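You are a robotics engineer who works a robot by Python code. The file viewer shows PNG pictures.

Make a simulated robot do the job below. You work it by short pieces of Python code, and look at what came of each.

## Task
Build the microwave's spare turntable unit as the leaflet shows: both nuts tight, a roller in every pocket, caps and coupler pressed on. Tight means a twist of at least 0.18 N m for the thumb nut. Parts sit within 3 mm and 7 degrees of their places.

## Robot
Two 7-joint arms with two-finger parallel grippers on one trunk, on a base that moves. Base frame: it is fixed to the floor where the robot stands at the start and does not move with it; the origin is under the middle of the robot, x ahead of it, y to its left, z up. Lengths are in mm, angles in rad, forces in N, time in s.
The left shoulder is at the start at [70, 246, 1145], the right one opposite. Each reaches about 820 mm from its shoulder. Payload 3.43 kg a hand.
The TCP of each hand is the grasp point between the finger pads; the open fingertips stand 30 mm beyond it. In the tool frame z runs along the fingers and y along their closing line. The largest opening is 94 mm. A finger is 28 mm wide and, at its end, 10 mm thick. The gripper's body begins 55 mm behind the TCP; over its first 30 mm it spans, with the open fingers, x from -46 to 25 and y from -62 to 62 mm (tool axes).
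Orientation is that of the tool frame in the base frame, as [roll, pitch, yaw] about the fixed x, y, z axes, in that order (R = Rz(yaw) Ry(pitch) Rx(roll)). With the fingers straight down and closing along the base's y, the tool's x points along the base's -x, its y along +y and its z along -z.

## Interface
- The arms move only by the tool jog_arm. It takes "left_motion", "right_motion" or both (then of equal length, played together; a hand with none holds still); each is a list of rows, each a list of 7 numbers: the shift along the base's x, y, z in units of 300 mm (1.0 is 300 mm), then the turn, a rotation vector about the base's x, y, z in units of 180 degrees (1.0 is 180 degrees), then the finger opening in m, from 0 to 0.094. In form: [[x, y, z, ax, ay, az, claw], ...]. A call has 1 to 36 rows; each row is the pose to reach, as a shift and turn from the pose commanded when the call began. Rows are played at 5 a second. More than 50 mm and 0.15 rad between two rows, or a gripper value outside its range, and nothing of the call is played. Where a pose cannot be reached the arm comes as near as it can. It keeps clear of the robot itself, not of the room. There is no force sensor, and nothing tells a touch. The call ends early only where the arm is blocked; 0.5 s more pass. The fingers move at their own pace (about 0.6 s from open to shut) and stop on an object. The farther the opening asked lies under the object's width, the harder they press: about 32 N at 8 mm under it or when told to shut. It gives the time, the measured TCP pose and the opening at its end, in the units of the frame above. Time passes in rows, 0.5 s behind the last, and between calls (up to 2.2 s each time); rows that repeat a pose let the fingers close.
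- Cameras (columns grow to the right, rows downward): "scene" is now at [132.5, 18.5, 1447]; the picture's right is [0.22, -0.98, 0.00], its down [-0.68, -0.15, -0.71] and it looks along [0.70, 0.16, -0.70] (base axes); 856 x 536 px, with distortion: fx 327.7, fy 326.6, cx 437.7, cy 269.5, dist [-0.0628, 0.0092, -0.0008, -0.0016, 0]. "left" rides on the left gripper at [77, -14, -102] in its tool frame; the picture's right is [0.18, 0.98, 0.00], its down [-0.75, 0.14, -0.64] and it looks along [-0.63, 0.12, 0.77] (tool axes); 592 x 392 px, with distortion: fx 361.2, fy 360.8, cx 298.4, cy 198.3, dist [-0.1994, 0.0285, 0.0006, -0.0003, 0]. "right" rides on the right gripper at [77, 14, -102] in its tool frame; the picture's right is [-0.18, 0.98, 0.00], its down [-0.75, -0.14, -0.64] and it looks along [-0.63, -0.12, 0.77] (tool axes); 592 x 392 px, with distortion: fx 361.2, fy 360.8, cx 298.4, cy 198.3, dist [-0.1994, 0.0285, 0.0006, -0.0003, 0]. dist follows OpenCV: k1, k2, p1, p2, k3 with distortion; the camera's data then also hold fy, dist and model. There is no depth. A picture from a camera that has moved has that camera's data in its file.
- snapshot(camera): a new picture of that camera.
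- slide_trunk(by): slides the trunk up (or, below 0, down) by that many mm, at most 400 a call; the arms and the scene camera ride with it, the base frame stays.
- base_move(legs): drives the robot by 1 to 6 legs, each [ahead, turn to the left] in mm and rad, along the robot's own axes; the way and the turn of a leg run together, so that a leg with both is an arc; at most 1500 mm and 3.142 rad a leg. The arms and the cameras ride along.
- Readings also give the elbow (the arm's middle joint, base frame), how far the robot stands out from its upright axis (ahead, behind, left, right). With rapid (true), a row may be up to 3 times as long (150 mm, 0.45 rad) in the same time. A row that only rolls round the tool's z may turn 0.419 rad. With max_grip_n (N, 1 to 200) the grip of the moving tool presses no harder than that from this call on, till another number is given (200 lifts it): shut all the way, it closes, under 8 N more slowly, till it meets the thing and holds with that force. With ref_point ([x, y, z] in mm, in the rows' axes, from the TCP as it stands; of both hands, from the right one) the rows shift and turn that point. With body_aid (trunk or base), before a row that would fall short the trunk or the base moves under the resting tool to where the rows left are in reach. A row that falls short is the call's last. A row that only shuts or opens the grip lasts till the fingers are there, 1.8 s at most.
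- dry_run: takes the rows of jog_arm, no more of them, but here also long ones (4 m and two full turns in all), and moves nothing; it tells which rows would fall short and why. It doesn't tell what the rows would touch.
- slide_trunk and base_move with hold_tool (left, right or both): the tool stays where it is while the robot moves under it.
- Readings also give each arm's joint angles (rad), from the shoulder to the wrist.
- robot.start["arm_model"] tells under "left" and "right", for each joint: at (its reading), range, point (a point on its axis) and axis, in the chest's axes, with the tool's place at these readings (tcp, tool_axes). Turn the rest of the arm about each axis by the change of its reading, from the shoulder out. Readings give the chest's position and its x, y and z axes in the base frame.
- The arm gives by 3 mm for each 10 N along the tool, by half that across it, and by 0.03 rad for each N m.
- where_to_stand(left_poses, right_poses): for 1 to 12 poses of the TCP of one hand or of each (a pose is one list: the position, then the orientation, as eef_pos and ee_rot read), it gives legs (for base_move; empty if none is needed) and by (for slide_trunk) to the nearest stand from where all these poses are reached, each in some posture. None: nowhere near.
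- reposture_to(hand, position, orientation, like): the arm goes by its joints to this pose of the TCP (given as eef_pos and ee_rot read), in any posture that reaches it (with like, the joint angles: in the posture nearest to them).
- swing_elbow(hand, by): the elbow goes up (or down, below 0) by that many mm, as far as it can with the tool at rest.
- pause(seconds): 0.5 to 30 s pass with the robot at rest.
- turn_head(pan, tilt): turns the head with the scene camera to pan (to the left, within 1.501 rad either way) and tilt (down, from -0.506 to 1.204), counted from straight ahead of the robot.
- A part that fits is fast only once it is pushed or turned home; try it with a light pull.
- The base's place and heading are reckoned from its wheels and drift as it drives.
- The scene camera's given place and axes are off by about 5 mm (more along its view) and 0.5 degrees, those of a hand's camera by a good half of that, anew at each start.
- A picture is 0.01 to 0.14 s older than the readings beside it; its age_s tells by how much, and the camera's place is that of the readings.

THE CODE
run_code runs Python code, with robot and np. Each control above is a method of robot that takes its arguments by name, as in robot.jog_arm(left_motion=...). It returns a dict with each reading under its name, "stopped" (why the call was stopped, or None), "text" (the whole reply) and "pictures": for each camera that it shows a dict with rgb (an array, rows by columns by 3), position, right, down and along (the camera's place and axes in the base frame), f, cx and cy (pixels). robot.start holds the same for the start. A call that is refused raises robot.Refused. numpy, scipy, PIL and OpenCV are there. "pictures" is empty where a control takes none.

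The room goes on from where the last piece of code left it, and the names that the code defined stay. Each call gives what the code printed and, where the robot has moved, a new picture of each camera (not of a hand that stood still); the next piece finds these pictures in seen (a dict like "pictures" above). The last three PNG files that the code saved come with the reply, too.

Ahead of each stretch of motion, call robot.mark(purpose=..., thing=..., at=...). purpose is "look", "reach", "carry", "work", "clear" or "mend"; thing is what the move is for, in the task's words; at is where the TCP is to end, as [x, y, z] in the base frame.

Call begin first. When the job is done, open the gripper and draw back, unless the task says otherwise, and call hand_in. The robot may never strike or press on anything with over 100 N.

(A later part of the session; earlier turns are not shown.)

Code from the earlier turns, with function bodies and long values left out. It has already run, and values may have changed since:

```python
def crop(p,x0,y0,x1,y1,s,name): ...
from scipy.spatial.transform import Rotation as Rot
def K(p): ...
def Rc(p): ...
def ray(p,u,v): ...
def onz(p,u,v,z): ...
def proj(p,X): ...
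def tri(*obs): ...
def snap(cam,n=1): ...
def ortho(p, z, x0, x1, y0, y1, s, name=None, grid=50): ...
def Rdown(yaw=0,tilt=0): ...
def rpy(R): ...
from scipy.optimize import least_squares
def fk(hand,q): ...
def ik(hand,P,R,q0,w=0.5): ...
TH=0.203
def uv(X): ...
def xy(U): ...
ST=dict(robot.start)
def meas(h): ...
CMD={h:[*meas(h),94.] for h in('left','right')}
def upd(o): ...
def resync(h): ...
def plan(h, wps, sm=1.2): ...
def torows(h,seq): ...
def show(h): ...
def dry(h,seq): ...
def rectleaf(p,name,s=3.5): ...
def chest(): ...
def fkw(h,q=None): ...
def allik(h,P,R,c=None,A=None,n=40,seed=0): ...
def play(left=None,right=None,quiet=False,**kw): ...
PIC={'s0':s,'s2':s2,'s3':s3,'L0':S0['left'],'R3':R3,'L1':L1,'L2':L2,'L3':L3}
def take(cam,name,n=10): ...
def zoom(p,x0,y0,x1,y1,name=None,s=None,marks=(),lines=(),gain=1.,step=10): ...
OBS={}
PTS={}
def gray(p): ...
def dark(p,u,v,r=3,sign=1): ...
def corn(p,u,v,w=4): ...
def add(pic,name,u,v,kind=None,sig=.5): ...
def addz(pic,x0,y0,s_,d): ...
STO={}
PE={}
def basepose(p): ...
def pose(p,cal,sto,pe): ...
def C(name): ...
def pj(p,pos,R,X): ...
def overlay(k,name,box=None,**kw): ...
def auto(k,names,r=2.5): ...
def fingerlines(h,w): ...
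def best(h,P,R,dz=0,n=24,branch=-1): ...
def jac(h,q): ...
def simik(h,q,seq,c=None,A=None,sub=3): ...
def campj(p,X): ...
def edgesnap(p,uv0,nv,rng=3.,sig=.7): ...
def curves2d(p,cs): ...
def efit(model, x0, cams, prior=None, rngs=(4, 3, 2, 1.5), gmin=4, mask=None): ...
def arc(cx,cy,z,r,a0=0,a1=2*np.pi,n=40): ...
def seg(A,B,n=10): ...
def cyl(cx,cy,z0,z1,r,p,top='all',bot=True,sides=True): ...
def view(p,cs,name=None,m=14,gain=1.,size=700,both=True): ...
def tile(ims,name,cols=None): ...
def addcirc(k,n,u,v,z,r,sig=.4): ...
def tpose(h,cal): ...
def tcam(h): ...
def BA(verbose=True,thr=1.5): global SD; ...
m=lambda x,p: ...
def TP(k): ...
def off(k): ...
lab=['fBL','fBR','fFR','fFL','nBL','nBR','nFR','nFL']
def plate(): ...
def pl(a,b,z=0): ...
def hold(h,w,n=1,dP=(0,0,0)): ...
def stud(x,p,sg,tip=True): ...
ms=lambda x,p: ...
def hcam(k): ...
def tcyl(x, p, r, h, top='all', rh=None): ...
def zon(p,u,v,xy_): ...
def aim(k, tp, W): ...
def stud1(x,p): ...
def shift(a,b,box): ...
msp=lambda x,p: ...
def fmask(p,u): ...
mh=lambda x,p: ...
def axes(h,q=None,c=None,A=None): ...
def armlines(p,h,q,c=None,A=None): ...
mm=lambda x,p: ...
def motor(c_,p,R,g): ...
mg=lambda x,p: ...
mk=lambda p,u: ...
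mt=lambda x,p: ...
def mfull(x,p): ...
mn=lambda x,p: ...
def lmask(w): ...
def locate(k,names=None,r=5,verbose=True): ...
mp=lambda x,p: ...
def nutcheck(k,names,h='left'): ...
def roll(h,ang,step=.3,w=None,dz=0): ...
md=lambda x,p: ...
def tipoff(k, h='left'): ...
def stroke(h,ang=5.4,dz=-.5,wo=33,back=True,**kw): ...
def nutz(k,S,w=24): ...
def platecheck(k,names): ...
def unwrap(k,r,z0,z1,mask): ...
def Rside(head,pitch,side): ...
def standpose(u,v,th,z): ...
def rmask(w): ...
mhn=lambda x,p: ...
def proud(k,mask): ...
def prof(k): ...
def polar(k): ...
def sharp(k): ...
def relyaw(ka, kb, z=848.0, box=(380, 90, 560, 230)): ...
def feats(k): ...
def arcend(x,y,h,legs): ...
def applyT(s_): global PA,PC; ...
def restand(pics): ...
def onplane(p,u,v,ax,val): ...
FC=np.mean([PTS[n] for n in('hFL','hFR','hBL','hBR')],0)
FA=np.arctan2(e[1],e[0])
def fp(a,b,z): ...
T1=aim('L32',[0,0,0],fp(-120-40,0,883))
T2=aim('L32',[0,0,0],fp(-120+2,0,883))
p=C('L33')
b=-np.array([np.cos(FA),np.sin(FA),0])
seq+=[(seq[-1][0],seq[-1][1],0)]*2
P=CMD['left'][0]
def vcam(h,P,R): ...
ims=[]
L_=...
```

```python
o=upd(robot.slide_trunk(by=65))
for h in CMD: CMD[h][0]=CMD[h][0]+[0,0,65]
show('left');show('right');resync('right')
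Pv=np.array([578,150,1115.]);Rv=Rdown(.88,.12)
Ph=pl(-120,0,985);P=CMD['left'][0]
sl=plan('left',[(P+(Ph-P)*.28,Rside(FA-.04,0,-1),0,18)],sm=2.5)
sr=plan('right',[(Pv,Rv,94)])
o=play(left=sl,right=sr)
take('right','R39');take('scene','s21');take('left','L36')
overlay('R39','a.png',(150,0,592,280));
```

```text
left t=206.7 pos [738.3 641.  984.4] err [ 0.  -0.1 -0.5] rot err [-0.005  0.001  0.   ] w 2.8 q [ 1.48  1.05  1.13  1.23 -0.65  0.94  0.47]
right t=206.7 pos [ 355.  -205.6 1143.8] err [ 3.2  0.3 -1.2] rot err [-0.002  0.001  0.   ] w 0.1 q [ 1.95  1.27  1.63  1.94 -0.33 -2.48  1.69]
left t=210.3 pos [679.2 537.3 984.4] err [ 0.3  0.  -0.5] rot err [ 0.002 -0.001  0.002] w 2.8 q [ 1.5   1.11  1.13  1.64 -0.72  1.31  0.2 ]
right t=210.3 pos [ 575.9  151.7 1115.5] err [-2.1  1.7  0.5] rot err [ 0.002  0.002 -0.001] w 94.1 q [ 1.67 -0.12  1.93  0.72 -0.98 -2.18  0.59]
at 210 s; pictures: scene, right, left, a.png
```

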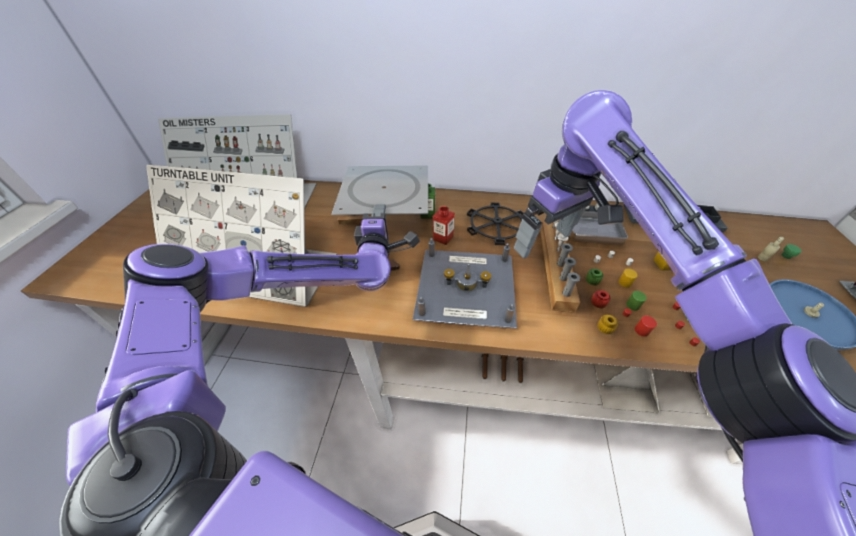

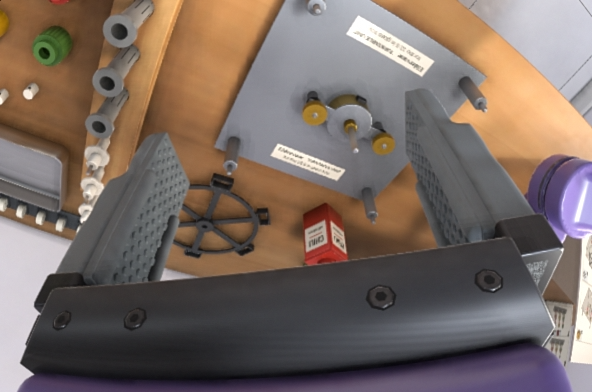

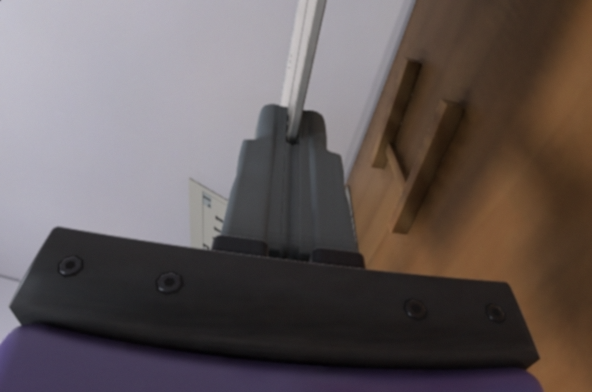

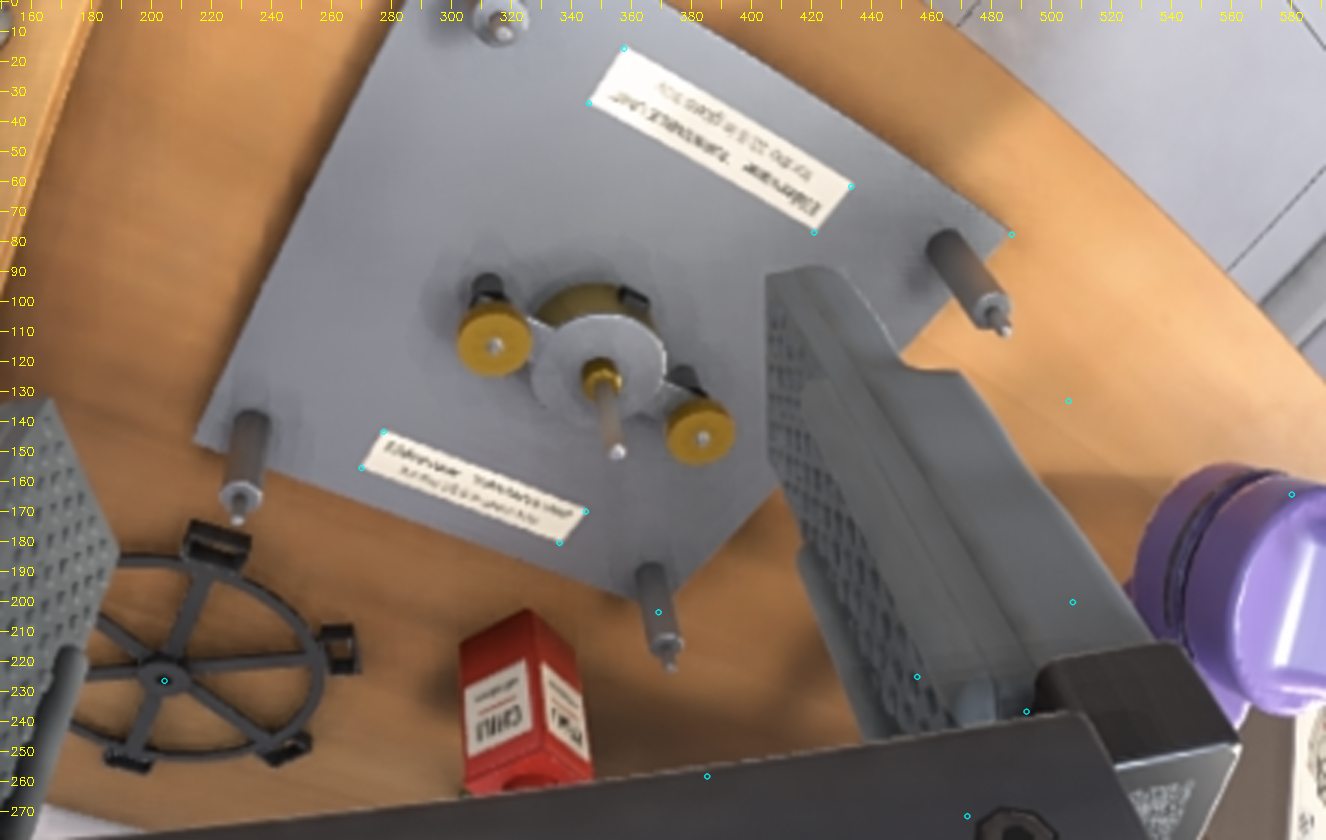

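```python
auto('R39',lab+['ring'],r=4);auto('s21',lab+['bFL'],r=3);OBS.pop(('L31','hBL'),None)
BA(1);PC,PA=plate();print(PC,PA,PE['R39'])
p=C('R39')
for (a,b),(u,v) in {(-100,-100):(317.3,10.3),(-100,100):(484.6,110),(100,-100):(228.8,173),(100,100):(373,222)}.items(): print(a,b,campj(p,pl(a,b,906.5))[0]-[u,v])
print('shaft',onz(p,355.3,150.3,923.2),PC)
Rq=Rside(PA,0,-1);Ph=pl(-120,0,985)
o=play(left=plan('left',[(Ph+[10,20,0],Rq,0,24),(Ph+[0,0,-12],None,0,16),(Ph+[0,0,-40],None,0,12)],sm=2))
take('right','R40');take('scene','s22');take('left','L37')
tile([zoom('R40',180,0,560,280,s=3)],'a.png');zoom('s22',390,210,550,320,'b.png',s=6);
```

```text
scene [ 1.8 -0.  -2.5 -5.3  2.9  2.2] +- [0.9 1.1 0.8 1.4 1.2 0.9]
left [ 4.6  0.8  3.3  0.9 -1.9  1.3] +- [0.2 0.4 0.5 1.  0.9 0.8]
right [ 3.8 -1.4  5.1 -2.2  7.8 -1.4] +- [0.2 0.4 0.5 1.2 1.1 0.9]
stands {0: array([-2.184, -0.568, -0.004]), 1: array([ 1.889, -3.318, -0.015])} finger [13.8   0.96 29.87 -0.11] rms [np.float64(0.47), np.float64(0.5)]
L3 8 rms 0.42 [-0.   0.3  0.2  0.5  0.2 -0.4] [('bFL', [1.5, 0.2])]
s21 9 rms 0.41 [-0.   0.  -0.   0.2  0.  -0.1] [('bFL', [-0.3, -1.6])]
[643.134 296.056 848.206] 0.21697683744207016 [ 0.191  0.142 -0.172  0.    -0.    -0.   ]
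-100 -100 [-0.205  0.667]
-100 100 [0.079 0.357]
100 -100 [-0.42   0.076]
100 100 [-0.092  0.557]
shaft [641.887 295.115 923.2  ] [643.134 296.056 848.206]
left t=214.2 pos [527.5 270.5 945.1] err [1.6 0.3 0.1] rot err [ 0.     0.003 -0.001] w 2.8 q [ 1.41  0.6   1.05  1.99 -1.12  2.32 -0.35]
at 214 s; pictures: scene, left, a.png, b.png
```

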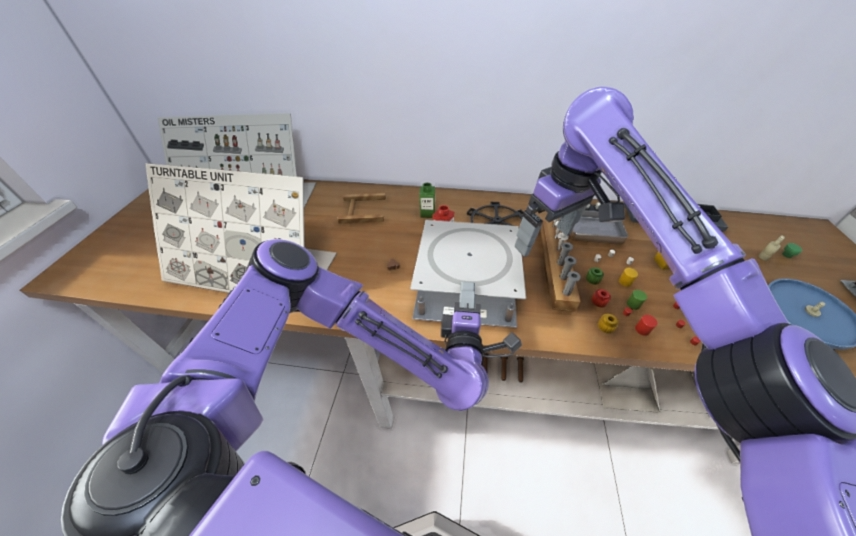

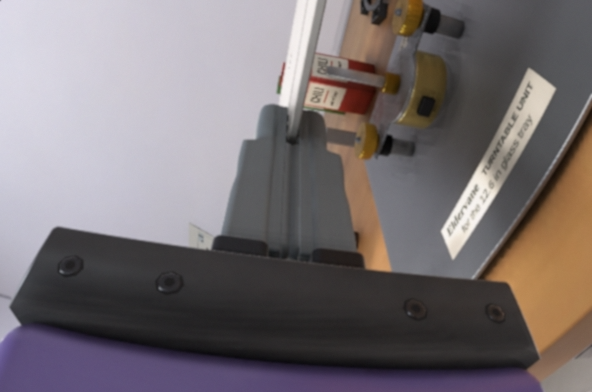

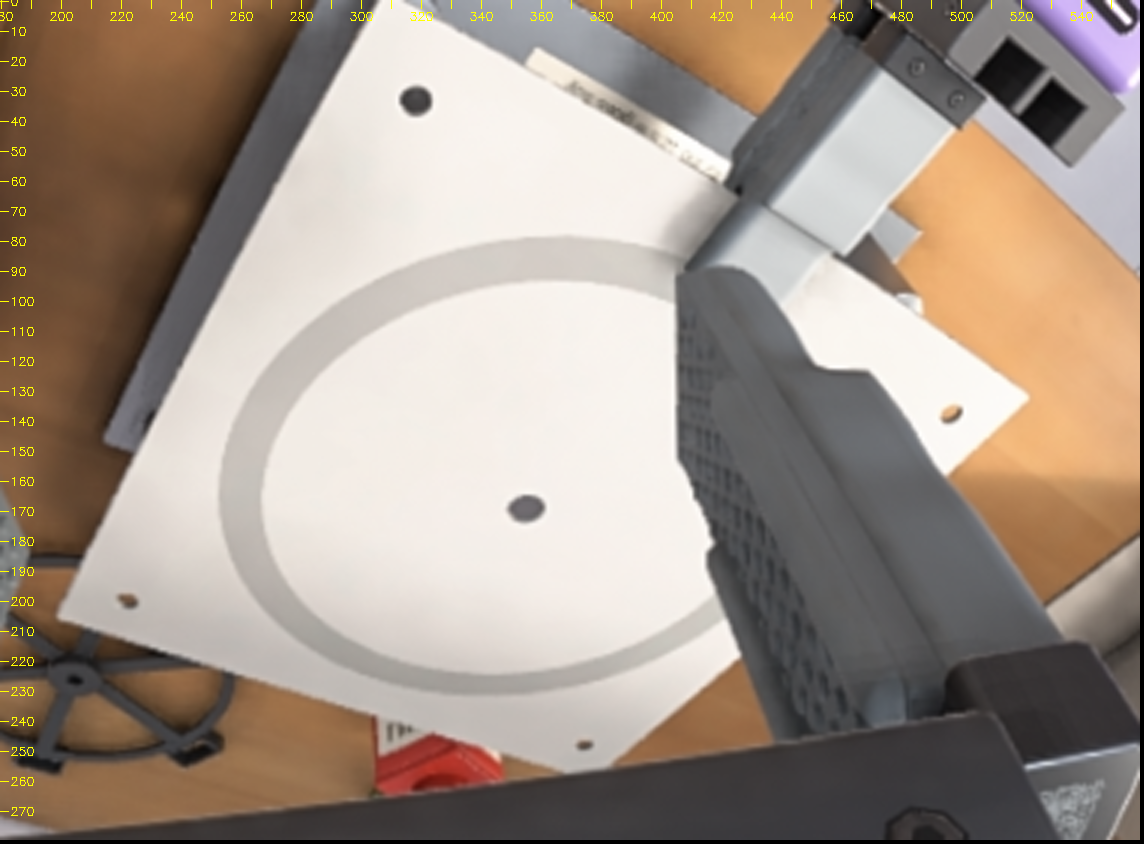

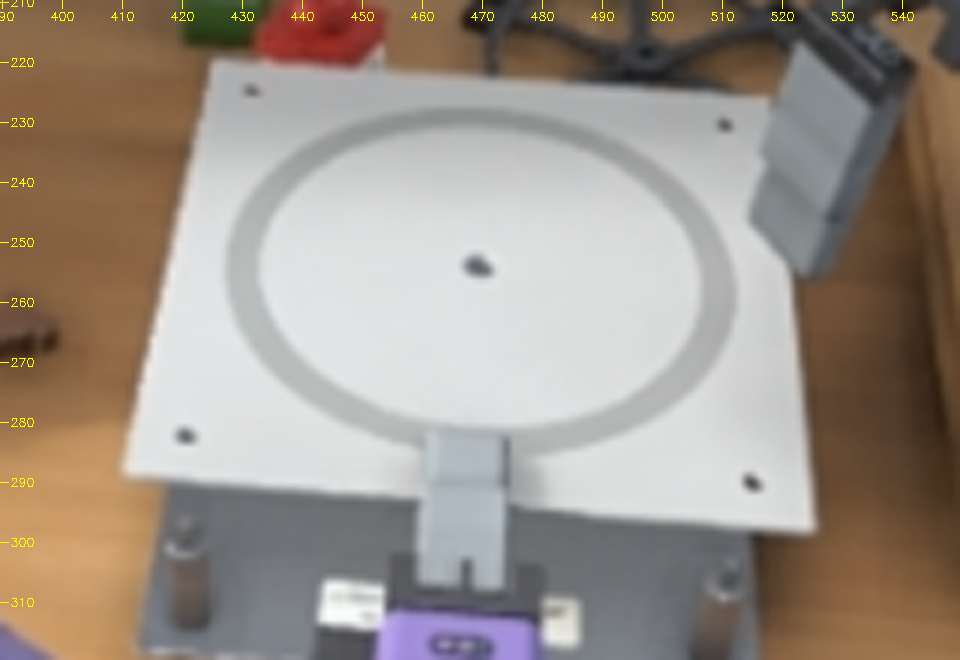

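```python
def samecam(k,ref,box):
    # give picture k the fitted pose of picture ref, taken from the same place; report the picture shift
    PIC[k]['_bp']=PIC[ref]['_bp'];PE[k]=PE[ref].copy();d=np.mean([shift(PIC[ref],PIC[k],b) for b in box],0);p=C(ref)
    PE[k][3:]+=Rc(p)@np.array([d[1]/p['f'],-d[0]/p['f'],0]);print(k,'shift px',d)
RB=[(20,10,150,130),(500,0,590,60)][:1];SB=[(590,260,660,335),(160,185,230,230)]
samecam('R40','R39',RB);samecam('s22','s21',SB[:1])
def fplate(x,p,g=None):
    g=x[6:] if g is None else g
    R=Rot.from_euler('xyz',x[3:6]).as_matrix();cs=[arc(0,0,0,g[0],n=60),arc(0,0,0,g[1],n=60),arc(0,0,-.6,g[3],n=14)]
    cs+=[arc(a,b,-.6,g[2],n=12) for a in(100,-100) for b in(100,-100)]
    q=R.T@(p['position']-x[:3])
    for s_ in(1,-1):
        cs.append(seg([s_*120,-112,-2.5*(q[0]*s_>120)],[s_*120,112,-2.5*(q[0]*s_>120)],16));cs.append(seg([-112,s_*120,-2.5*(q[1]*s_>120)],[112,s_*120,-2.5*(q[1]*s_>120)],16))
    return [X@R.T+x[:3] for X in cs]
def pm(p,u):
    if p['cam']=='right': return ~((u[:,0]>400)&(u[:,0]<np.interp(u[:,1],[40,90,130,230],[500,465,478,540])))&(u[:,1]<np.interp(u[:,0],[200,520],[270,233]))
    return ~((u[:,0]>456)&(u[:,0]<478)&(u[:,1]>278))&~((u[:,0]>511)&(u[:,1]<260))
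cams=[C('R40'),C('s22')]
print('hole',onz(cams[0],354.8,169,946),onz(cams[0],317.8,33.2,946),pl(-100,-100))
c0=onz(cams[0],354.8,169,946)
xf=efit(fplate,[*c0,0,0,PA,83,97,3.4,5],cams,[5,5,5,.03,.03,.03,5,5,1,1],rngs=(5,4,3,2,1.5),mask=pm);print(xf,efit.info,PC,PA)
for p in cams: print(p['cam'],efit(lambda x,p:fplate(x,p,xf[6:]),xf[:6],[p],[5,5,5,.03,.03,.03],rngs=(2,1.5),mask=pm),efit.info)
tile([view(cams[0],fplate(xf,cams[0]),both=False,size=900,m=5),view(cams[1],fplate(xf,cams[1]),both=False,size=500,m=5)],'a.png')
```

```text
R40 shift px [0.437 0.026]
s22 shift px [ 0.242 -0.996]
hole [647.8   295.367 946.   ] [571.497 177.492 946.   ] [567.007 176.873   0.   ]
[648.462 296.424 945.696  -0.001   0.01    0.209  85.299  99.096   3.611   5.796] edges 401/492 med 0.13 [643.134 296.056 848.206] 0.21697683744207016
right [648.524 296.485 945.439  -0.002   0.009   0.208] edges 184/246 med 0.12
scene [647.237 296.321 947.314   0.003   0.013   0.21 ] edges 217/246 med 0.10
at 214 s; pictures: a.png
```

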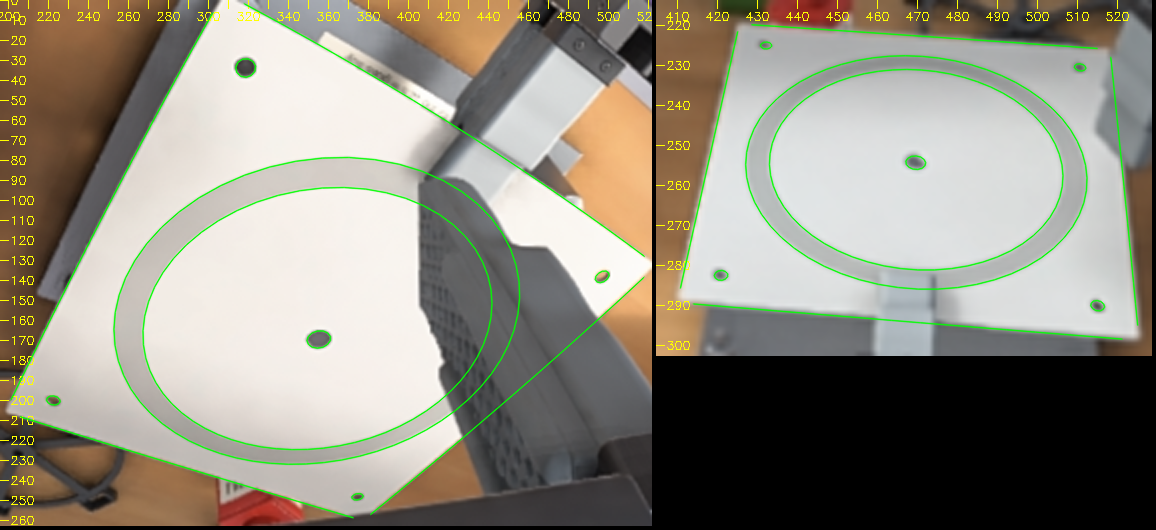

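```python
def movept(h,Cw,Wt,rv=(0,0,0)):
    # commanded pose that takes the carried point Cw to Wt and turns the load by rv about it
    P,R,_=CMD[h];Z=Rot.from_rotvec(rv).as_matrix();return np.array(Wt)+Z@(P-np.array(Cw)),Z@R
T,Rn=movept('left',xf[:3],[PC[0],PC[1],914],[0,0,PA-xf[5]]);Rn=Rot.from_rotvec(-.005*np.array([-np.sin(PA),np.cos(PA),0])).as_matrix()@Rn
o=play(left=plan('left',[(T+[0,0,22],Rn,0,5),(T,None,0,7)],sm=.8))
take('right','R41');take('scene','s23');take('left','L38')
samecam('R41','R39',RB);samecam('s23','s21',SB[:1]);cams=[C('R41'),C('s23')];GF=xf[6:]
x2=efit(lambda x,p:fplate(x,p,GF),[PC[0],PC[1],914,0,.005,PA],cams,[5,5,5,.03,.03,.03],rngs=(4,3,2,1.5),mask=pm);print(x2,efit.info,PC,PA)
tile([zoom('R41',295,0,340,45,s=8),zoom('R41',335,130,380,175,s=8),zoom('L38',270,0,470,200,s=2)],'a.png')
```

```text
left t=215.9 pos [519.3 268.9 914.5] err [-1.5  0.   1.2] rot err [-0.     0.005 -0.   ] w 2.8 q [ 1.36  0.55  1.01  1.92 -1.16  2.36 -0.32]
R41 shift px [0.496 0.087]
s23 shift px [ 0.326 -1.004]
[642.38  296.215 914.73    0.001   0.007   0.218] edges 411/492 med 0.14 [643.134 296.056 848.206] 0.21697683744207016
at 216 s; pictures: scene, left, a.png
```

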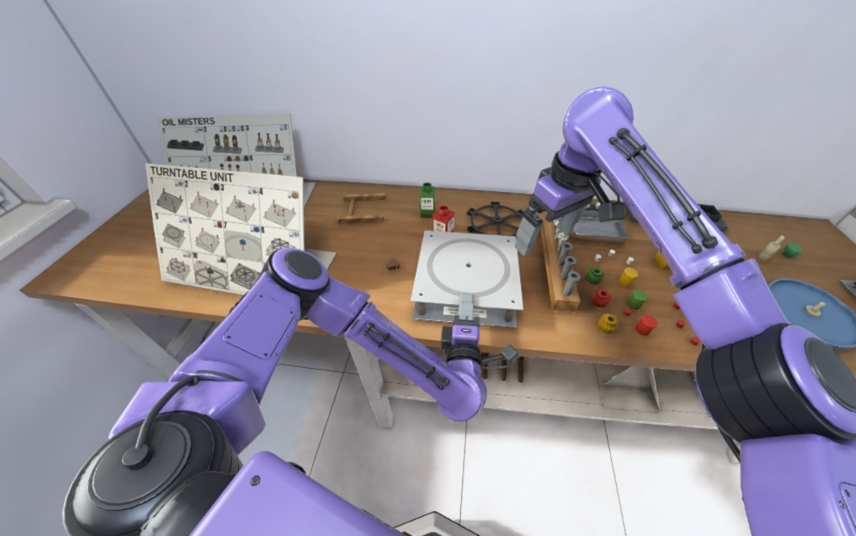

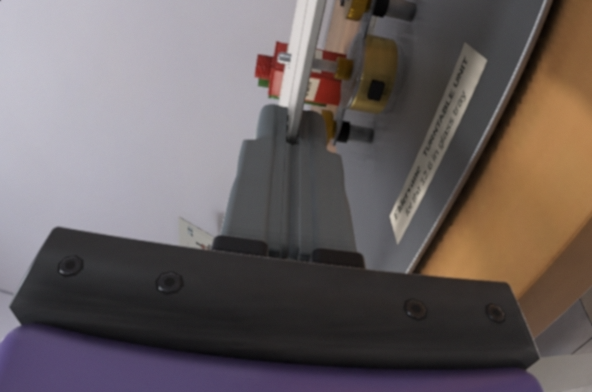

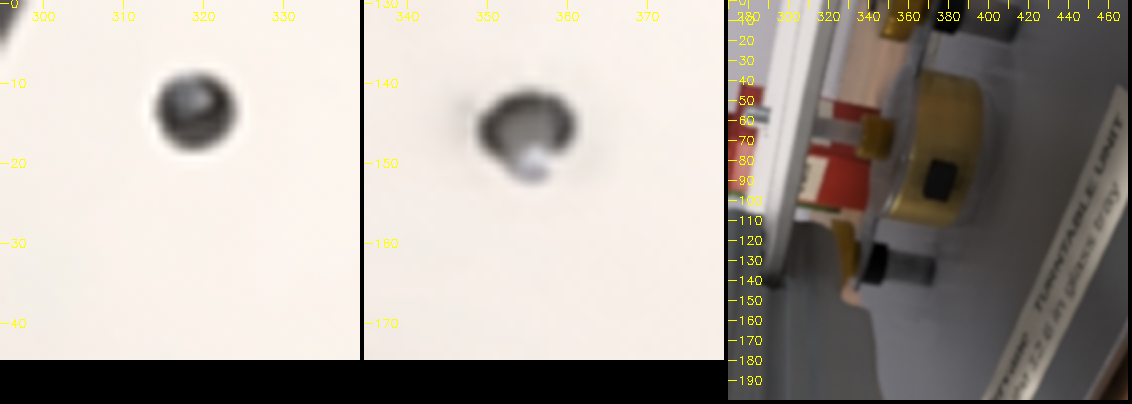

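```python
T,Rn=movept('left',x2[:3],[PC[0],PC[1],911],[0,0,PA-x2[5]]);Rn=Rot.from_rotvec(-.004*np.array([-np.sin(PA),np.cos(PA),0])).as_matrix()@Rn
o=play(left=plan('left',[(T,Rn,0,3),(T+[0,0,-10],None,0,3.5)],sm=.5))
take('right','R42');samecam('R42','R39',RB);cams=[C('R42')]
x3=efit(lambda x,p:fplate(x,p,GF),[PC[0],PC[1],901,0,.003,PA],cams,[5,5,5,.03,.03,.03],rngs=(4,3,2,1.5),mask=pm);print(x3,efit.info,PC,PA)
ims=[]
for a,b in((-100,-100),(-100,100),(100,-100),(100,100)):
    q=campj(cams[0],pl(a,b,902))[0].round();ims.append(zoom('R42',q[0]-14,q[1]-14,q[0]+14,q[1]+14,s=9))
tile(ims,'a.png')
```

```text
left t=217.2 pos [521.3 268.9 898.6] err [-0.3  0.1 -1. ] rot err [0.005 0.002 0.   ] w 2.8 q [ 1.33  0.53  1.    1.87 -1.17  2.35 -0.29]
R42 shift px [0.477 0.06 ]
[643.774 295.902 900.8     0.001  -0.      0.217] edges 189/246 med 0.11 [643.134 296.056 848.206] 0.21697683744207016
at 217 s; pictures: scene, left, a.png
```

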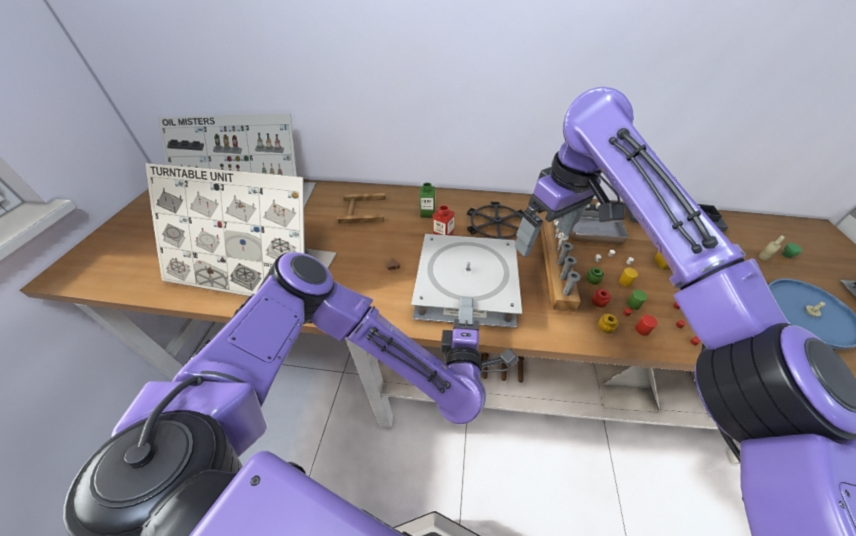

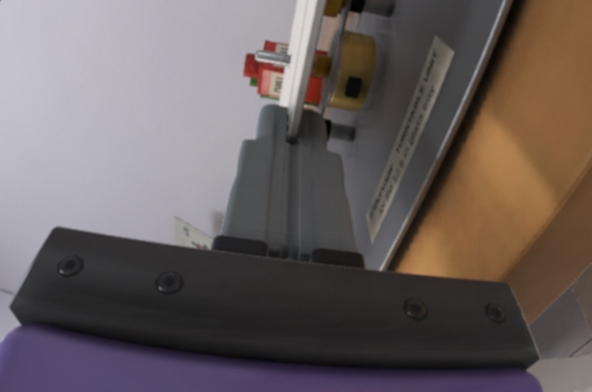

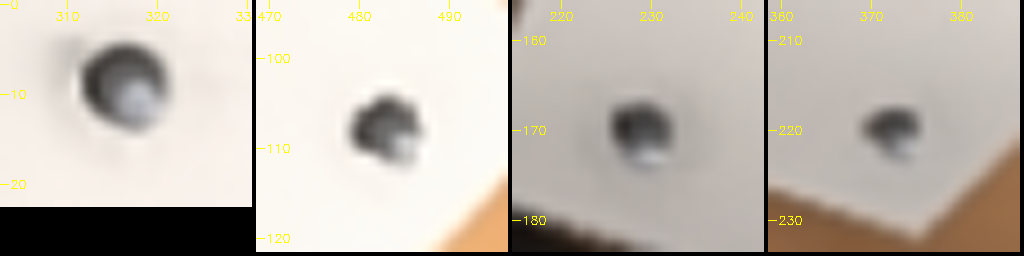

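```python
P,R,_=CMD['left'];T=P+[-.5,0,-4.4];b=-np.array([np.cos(PA),np.sin(PA),0])
o=play(left=[(P+(T-P)*.5,R,0),(T,R,0),(T,R,8),(T,R,16),(T,R,16)])
robot.mark(purpose="clear",thing="floor plate",at=[400,380,1080])
seq=plan('left',[(T+b*52,None,16,18),(T+b*55+[0,10,45],Rside(PA,.2,-1),20,25),([450,330,1020],Rside(PA,.9,-1),30),([400,385,1080],Rside(PA,np.pi/2,-1),40)])
print(len(seq),dry('left',seq))
take('right','R43');samecam('R43','R39',RB);cams=[C('R43')]
x3=efit(lambda x,p:fplate(x,p,GF),[PC[0],PC[1],896.5,0,0,PA],cams,[5,5,5,.03,.03,.03],rngs=(4,3,2,1.5),mask=pm);print(x3,efit.info,PC,PA)
```

```text
left t=219.1 pos [520.4 267.8 895.4] err [-0.7 -1.   0.2] rot err [ 0.005 -0.003  0.   ] w 15.5 q [ 1.32  0.52  0.99  1.86 -1.18  2.36 -0.28]
17 every row is in reach
R43 shift px [0.541 0.244]
[643.378 295.788 896.04   -0.003   0.001   0.217] edges 182/246 med 0.10 [643.134 296.056 848.206] 0.21697683744207016
at 219 s; pictures: scene, left
```

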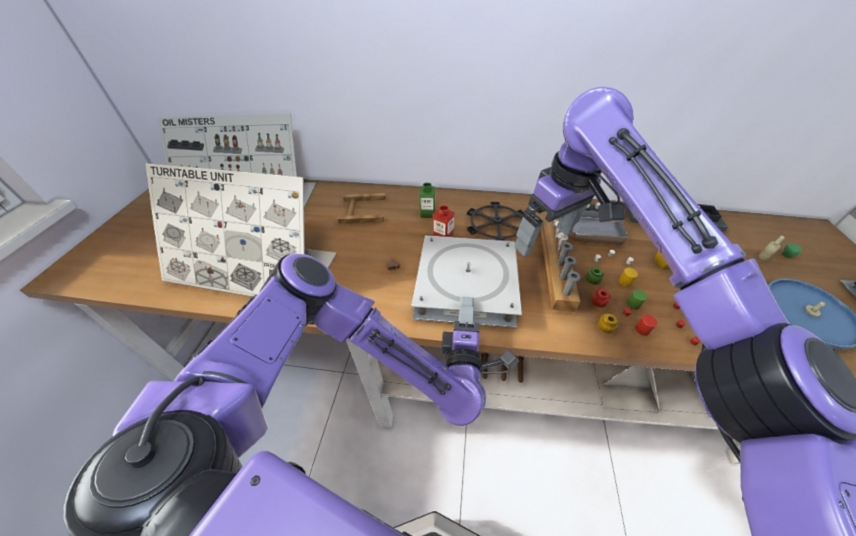

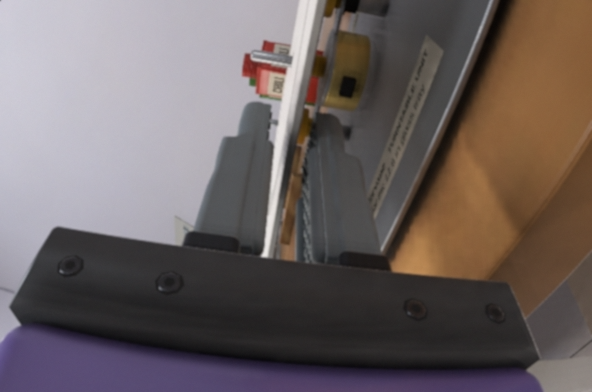

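```python
o=play(left=seq)
take('right','R44');take('scene','s24');samecam('R44','R39',RB);samecam('s24','s21',SB[:1])
def pm2(p,u):
    if p['cam']=='right': return ~((u[:,0]>400)&(u[:,1]>85)&(u[:,0]<np.interp(u[:,1],[90,130,230],[440,478,540])))
    return ~((u[:,0]>511)&(u[:,1]<260))
XF=efit(lambda x,p:fplate(x,p,GF),[PC[0],PC[1],896.2,0,0,PA],[C('R44'),C('s24')],[5,5,5,.03,.03,.03],rngs=(3,2,1.5),mask=pm2);print(XF,efit.info)
x0_,y0_,h0_=ST['robot x, y, heading'];tgt=xy([262,70])
s_=least_squares(lambda v:np.r_[np.array(arcend(x0_,y0_,h0_,[[v[0],v[1]],[v[2],v[3]]]))[:2]-tgt[:2],300*(h0_+v[1]+v[3]-TH-.2),.05*(v[2]-60)],[200,-.1,60,.6]);legs=[[round(s_.x[0],1),round(s_.x[1],3)],[round(s_.x[2],1),round(s_.x[3],3)]];print(legs,uv(np.r_[arcend(x0_,y0_,h0_,legs)]))
print(uv(PC),ST['stands out'])
```

```text
left t=223.4 pos [ 400.7  384.2 1079.3] err [ 0.7 -0.8 -0.7] rot err [-0.003  0.002 -0.002] w 39.6 q [ 1.62  1.24  1.85  2.17  0.93  2.31 -1.11]
R44 shift px [0.493 0.22 ]
s24 shift px [ 0.832 -1.802]
[643.437 295.996 896.031  -0.001   0.001   0.218] edges 423/492 med 0.23
[[np.float64(220.3), np.float64(-0.253)], [np.float64(60.0), np.float64(0.788)]] [261.959  69.985   0.403]
[689.616 160.315 848.206] [663.0, 272.0, 581.0, 309.0]
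at 223 s; pictures: scene, left
```

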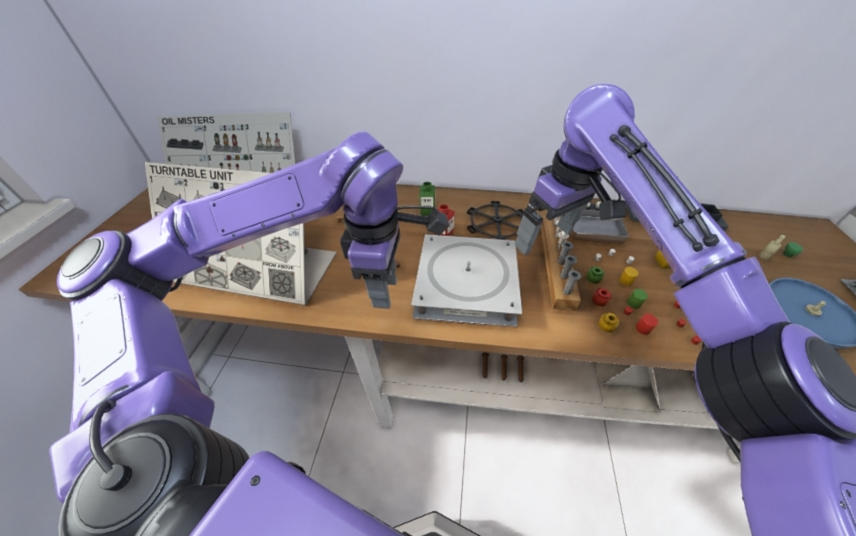

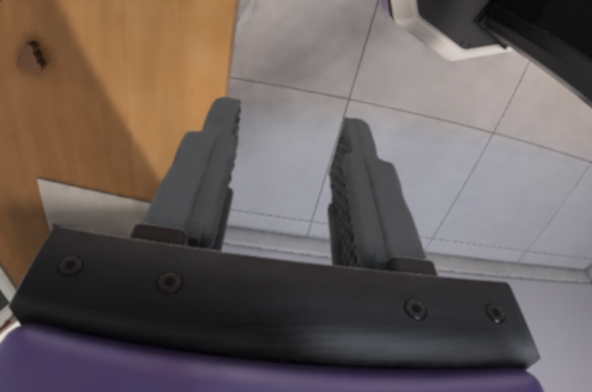

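```python
legs=[[float(a),float(b)] for a,b in legs]
robot.mark(purpose="reach",thing="red caps",at=[680,-95,880])
o=upd(robot.base_move(legs=legs));print(o['text'])
STO[2]=np.zeros(3);STAND=3
for h in CMD: resync(h)
o=upd(robot.turn_head(pan=-.35,tilt=.98))
take('scene','s25');take('right','R45');take('left','L39')
overlay('s25','a.png',(300,130,700,400));
```

```text
clock: 227.3
left_eef_pos: [506.7, 518.6, 1078.3]
left_ee_rot: [3.138, -0.003, -0.822]
left_width: 39.6
left_joint angles: [1.616, 1.239, 1.854, 2.175, 0.932, 2.306, -1.105]
left_elbow: [217.9, 663.4, 1179.2]
right_eef_pos: [777.7, 406.1, 1114.8]
right_ee_rot: [3.139, 0.12, -1.728]
right_width: 94.1
right_joint angles: [1.677, -0.134, 1.957, 0.696, -0.984, -2.21, 0.597]
right_elbow: [637.6, 94.7, 1206.9]
trunk travel left (down, up): [-745.0, 95.0]
robot x, y, heading: [244.2, 124.4, 0.399]
stands out: [663.0, 272.0, 581.0, 309.0]
chest position: [244.6, 120.2, 1164.4]
chest axes: [[0.9195, 0.393, -0.0001], [-0.393, 0.9195, 0.0004], [0.0002, -0.0003, 1.0]]
head pan, tilt: [0.452, 0.801]
at 229 s; pictures: scene, right, left, a.png
```

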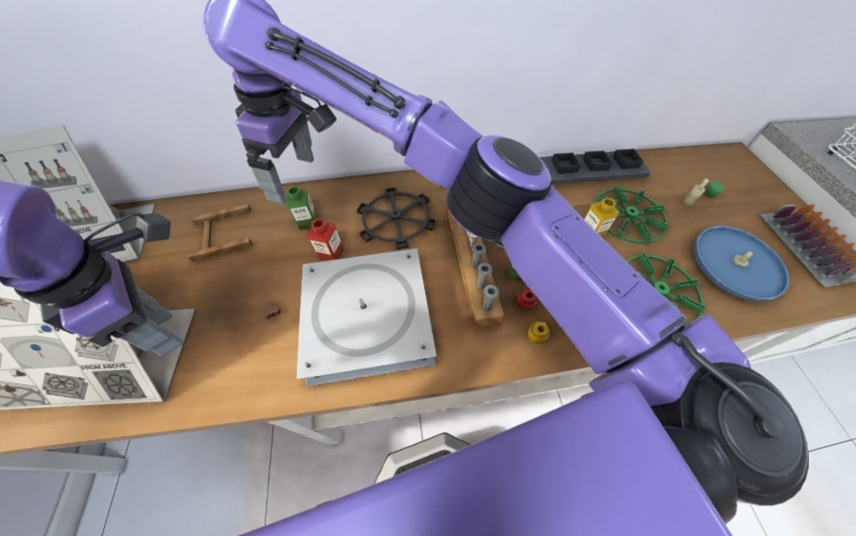

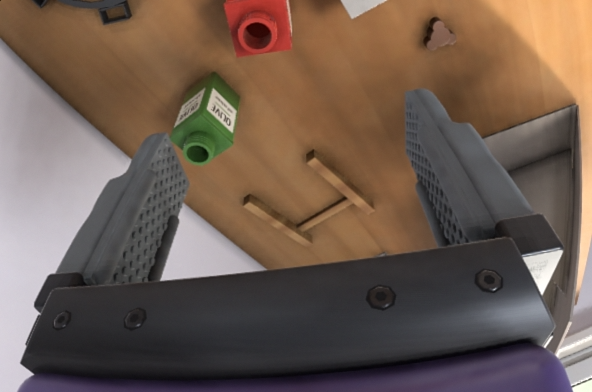

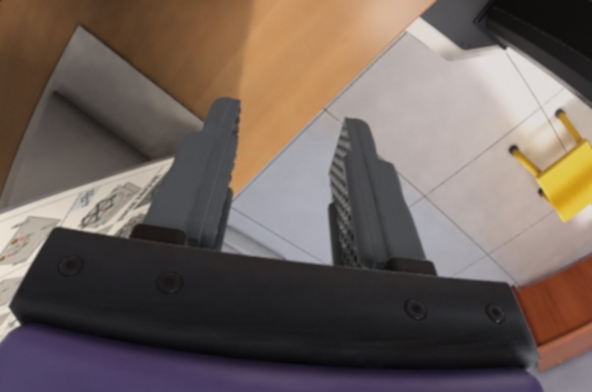

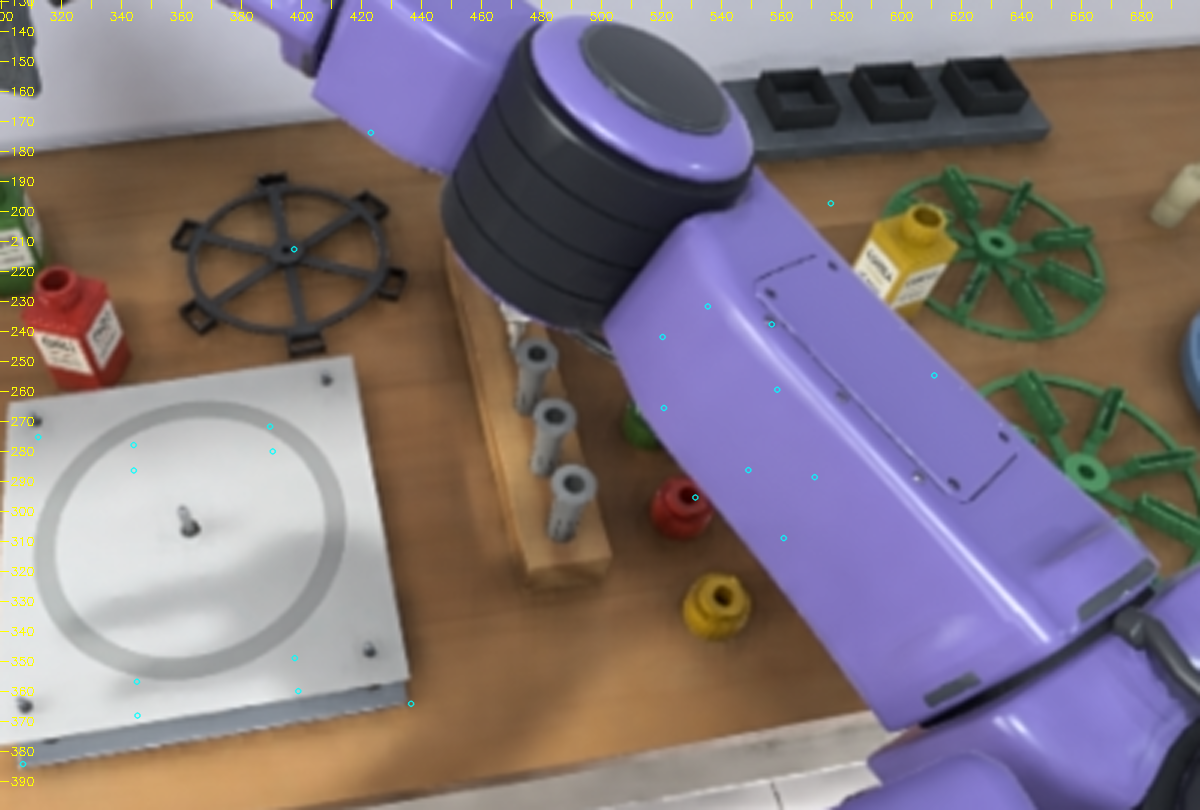

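```python
p=C('s25');x=efit(lambda x,p:fplate([x[0],x[1],896.1,0,0,x[2]],p,GF),[*onz(p,363,305.3,896.1)[:2],XF[5]],[p],[8,8,.05],rngs=(4,3,2,1.5));print(x,efit.info)
dth=x[2]-XF[5];Z=Rot.from_euler('z',dth).as_matrix()[:2,:2];c0=np.array([400,200.])
applyT(np.r_[x[:2]-(Z@(XF[:2]-c0)+c0),dth]);XF=np.r_[x[:2],896.1,0,0,x[2]];print(PC,PA,dth,proj(p,PTS['ring'])-dark(p,395.5,213))
CAPS={}
mc=lambda x,p:cyl(x[0],x[1],840.5,x[2],x[3],p)
for n,(u,v) in dict(c1=(299.8,165.5),c2=(223.5,212),c3=(212.8,180.5),c4=(185,159)).items():
    p=C('R3');X=onz(p,u,v,854);CAPS[n]=efit(mc,[X[0],X[1],854,7.5],[p],[3,3,3,1],rngs=(2,1.5,1.5));print(n,CAPS[n],efit.info)
print(efit(mc,CAPS['c1'],[C('R8'),C('R3')],rngs=(3,2,1.5)),efit.info)
ortho(C('R3'),850,580,900,-330,20,2.6,'a.png');print(PTS['blue'])
```

```text
[641.297 299.414   0.226] edges 245/246 med 0.10
[640.994 299.471 848.206] 0.22535404698376552 0.008377209541695574 [0.222 0.269]
c1 [676.982 -91.762 853.138   7.583] edges 73/76 med 0.13
c2 [ 738.547 -216.317  853.26     7.781] edges 76/76 med 0.13
c3 [ 679.004 -213.348  853.308    7.564] edges 73/76 med 0.11
c4 [ 638.836 -239.683  852.651    7.788] edges 71/76 med 0.11
[677.791 -91.916 851.934   7.758] edges 111/152 med 0.12
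[ 829.885 -234.945  846.634]
at 229 s; pictures: a.png
```

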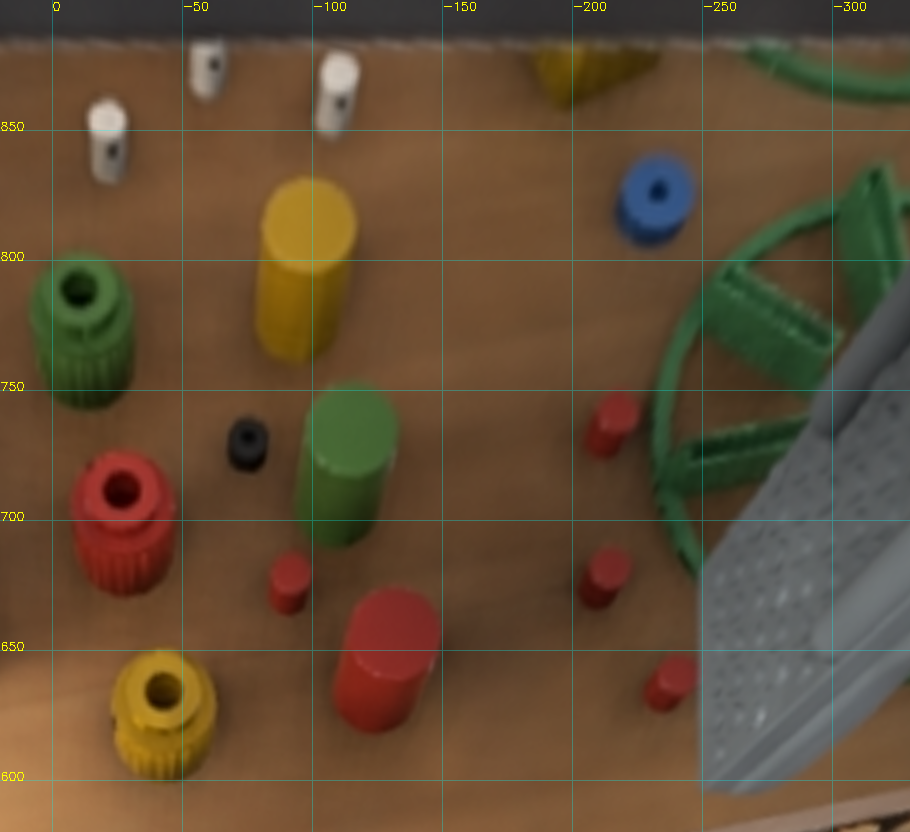

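```python
def fpl(a,b,z): return np.array([XF[0]+a*np.cos(XF[5])-b*np.sin(XF[5]),XF[1]+a*np.sin(XF[5])+b*np.cos(XF[5]),z])
POST={'BL':pl(100,100),'BR':pl(100,-100),'FL':pl(-100,100),'FR':pl(-100,-100)}
for n,(cp,yw,po) in dict(a=('c2',1.5,'BL'),b=('c4',1.5,'FR'),c=('c1',2.65,'FL')).items():
    G=np.r_[CAPS[cp][:2],875];Q=np.r_[POST[po][:2],930]
    seq=plan('right',[([760,60,1020],Rdown(yw),26),(G+[0,0,60],None,None),(G,None,None),(G+[0,0,100],None,None),([720,60,1000],None,None),(Q+[0,0,50],None,None),(Q,None,None),(Q+[0,0,60],None,None),([720,60,1000],None,None),([680,-213,950],None,None)]);print(n,len(seq),dry('right',seq))
```

```text
a 52 every row is in reach
b 46 every row is in reach
c 48 every row is in reach
at 229 s; pictures: scene
```

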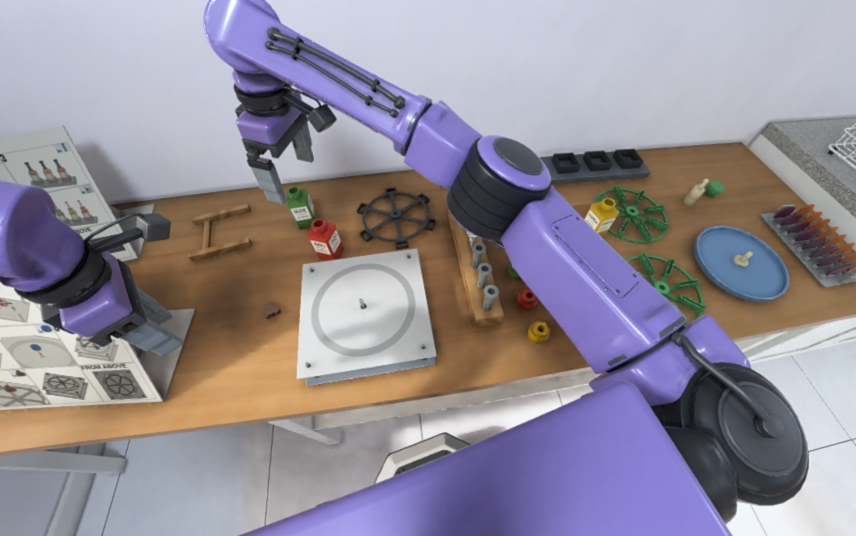

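```python
G=np.r_[CAPS['c2'][:2],874]
robot.mark(purpose="reach",thing="first red cap",at=G.tolist())
sr=plan('right',[([765,60,1030],Rdown(1.5),40),(G+[0,20,115],Rdown(1.57),26),(G+[0,0,50],None,None,22)])
sl=plan('left',[([440,560,1090],None,None,20)])
o=play(left=sl,right=sr)
take('right','R46');p=C('R46');take('scene','s26')
for n in CAPS:
    x=efit(mc,CAPS[n],[p],[5,5,.5,.3],rngs=(6,4,2,1.5));print(n,x,efit.info)
    if n=='c2': xc=x
print(off('R46'))
view(p,mc(xc,p),'a.png',size=450,m=40)
```

```text
left t=233.8 pos [ 440.1  559.1 1091.2] err [ 0.1 -0.9  1.2] rot err [-0.001 -0.001  0.   ] w 39.6 q [ 1.68  1.53  1.85  2.28  0.96  2.36 -1.31]
right t=233.8 pos [ 735.6 -213.5  926.1] err [-2.9  2.8  2.1] rot err [ 0.003  0.002 -0.002] w 26.1 q [ 1.21  1.95  1.69  2.11 -1.1  -1.57 -0.54]
c1 [678.805 -91.482 854.004   7.75 ] edges 49/76 med 0.13
c2 [ 740.477 -216.282  854.477    7.758] edges 76/76 med 0.17
c3 [ 681.185 -213.954  855.193    7.533] edges 71/76 med 0.26
c4 [ 640.38  -239.662  854.682    7.79 ] edges 70/76 med 0.22
(array([ 2.956, -1.941, -1.257]), array([-0.001, -0.   ,  0.002]))
at 234 s; pictures: scene, right, left, a.png
```

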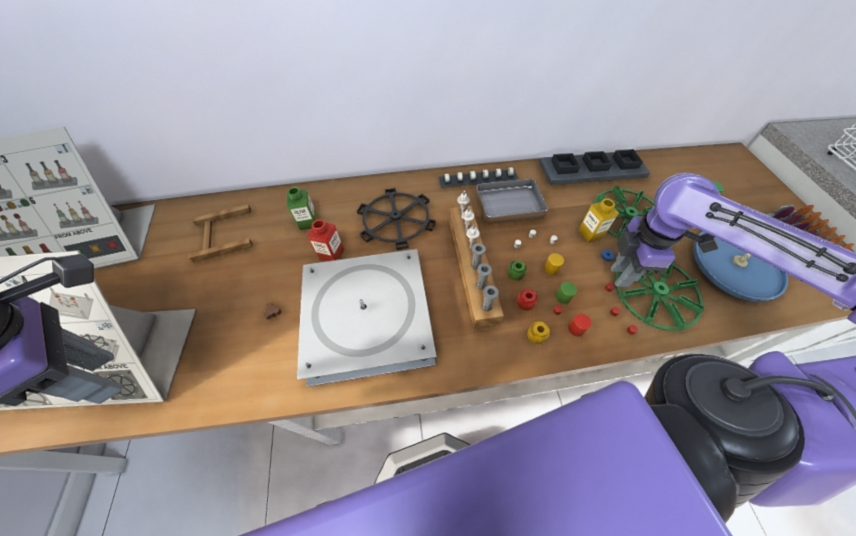

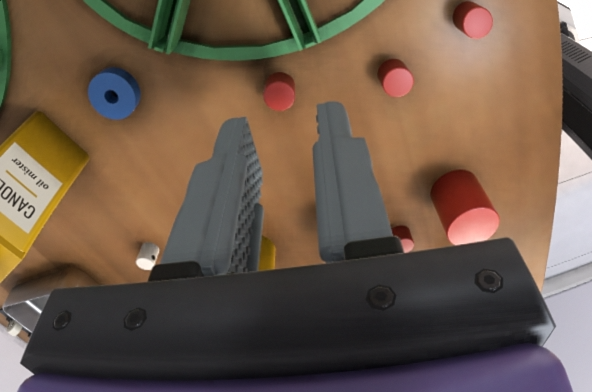

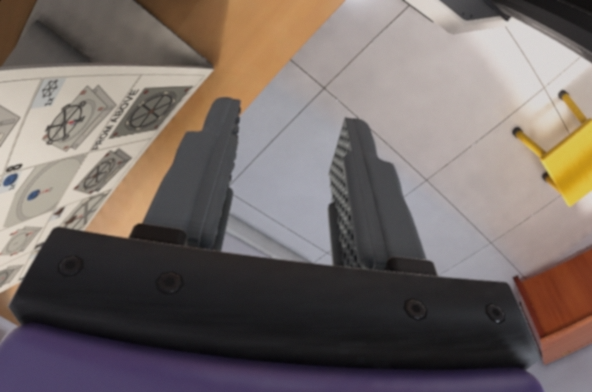

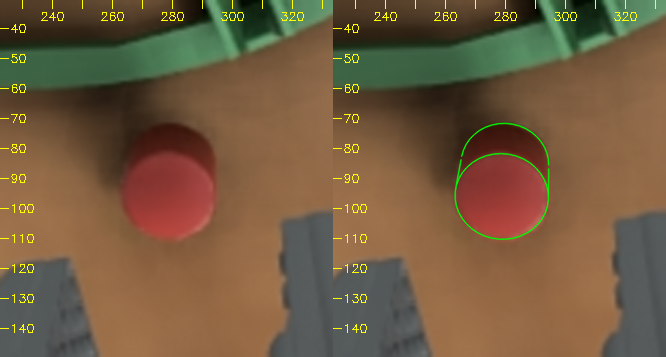

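```python
print('rim',onz(p,279,59.5,845))
T=aim('R46',[0,0,0],[xc[0],xc[1]+.5,874.7])
o=play(right=plan('right',[(T+[0,0,14],None,None,22),(T,None,None,9)]))
take('right','R47');p=C('R47');P,R=TP('R47')
mc=lambda x,p:cyl(x[0],x[1],x[2]-14,x[2],x[3],p)
x=efit(mc,[xc[0],xc[1],854.5,7.7],[p],[5,5,.01,.3],rngs=(8,5,3,2,1.5));print(x,efit.info,off('R47'),R.T@(x[:3]-P))
x_=efit(lambda x,p:cyl(x[0],x[1],x[2],x[3],x[4],p),[*x[:2],840.5,854.5,7.7],[p,C('R46')],[5,5,5,5,1],rngs=(3,2,1.5));print(x_,efit.info)
view(p,mc(x,p),'a.png',size=400,m=20)
```

```text
rim [ 737.402 -231.812  845.   ]
right t=235.2 pos [ 741.6 -216.1  873.7] err [-1.8  1.6  0.3] rot err [ 0.003  0.003 -0.002] w 26.1 q [ 1.19  1.88  1.57  2.04 -1.23 -1.41 -0.59]
[ 740.028 -217.049  854.5      7.92 ] edges 66/76 med 0.34 (array([ 1.583, -1.356, -0.572]), array([-0.002, -0.001,  0.003])) [ 0.719  1.808 19.515]
[ 741.225 -213.82   834.385  848.705    7.989] edges 138/152 med 0.18
at 235 s; pictures: scene, right, a.png
```

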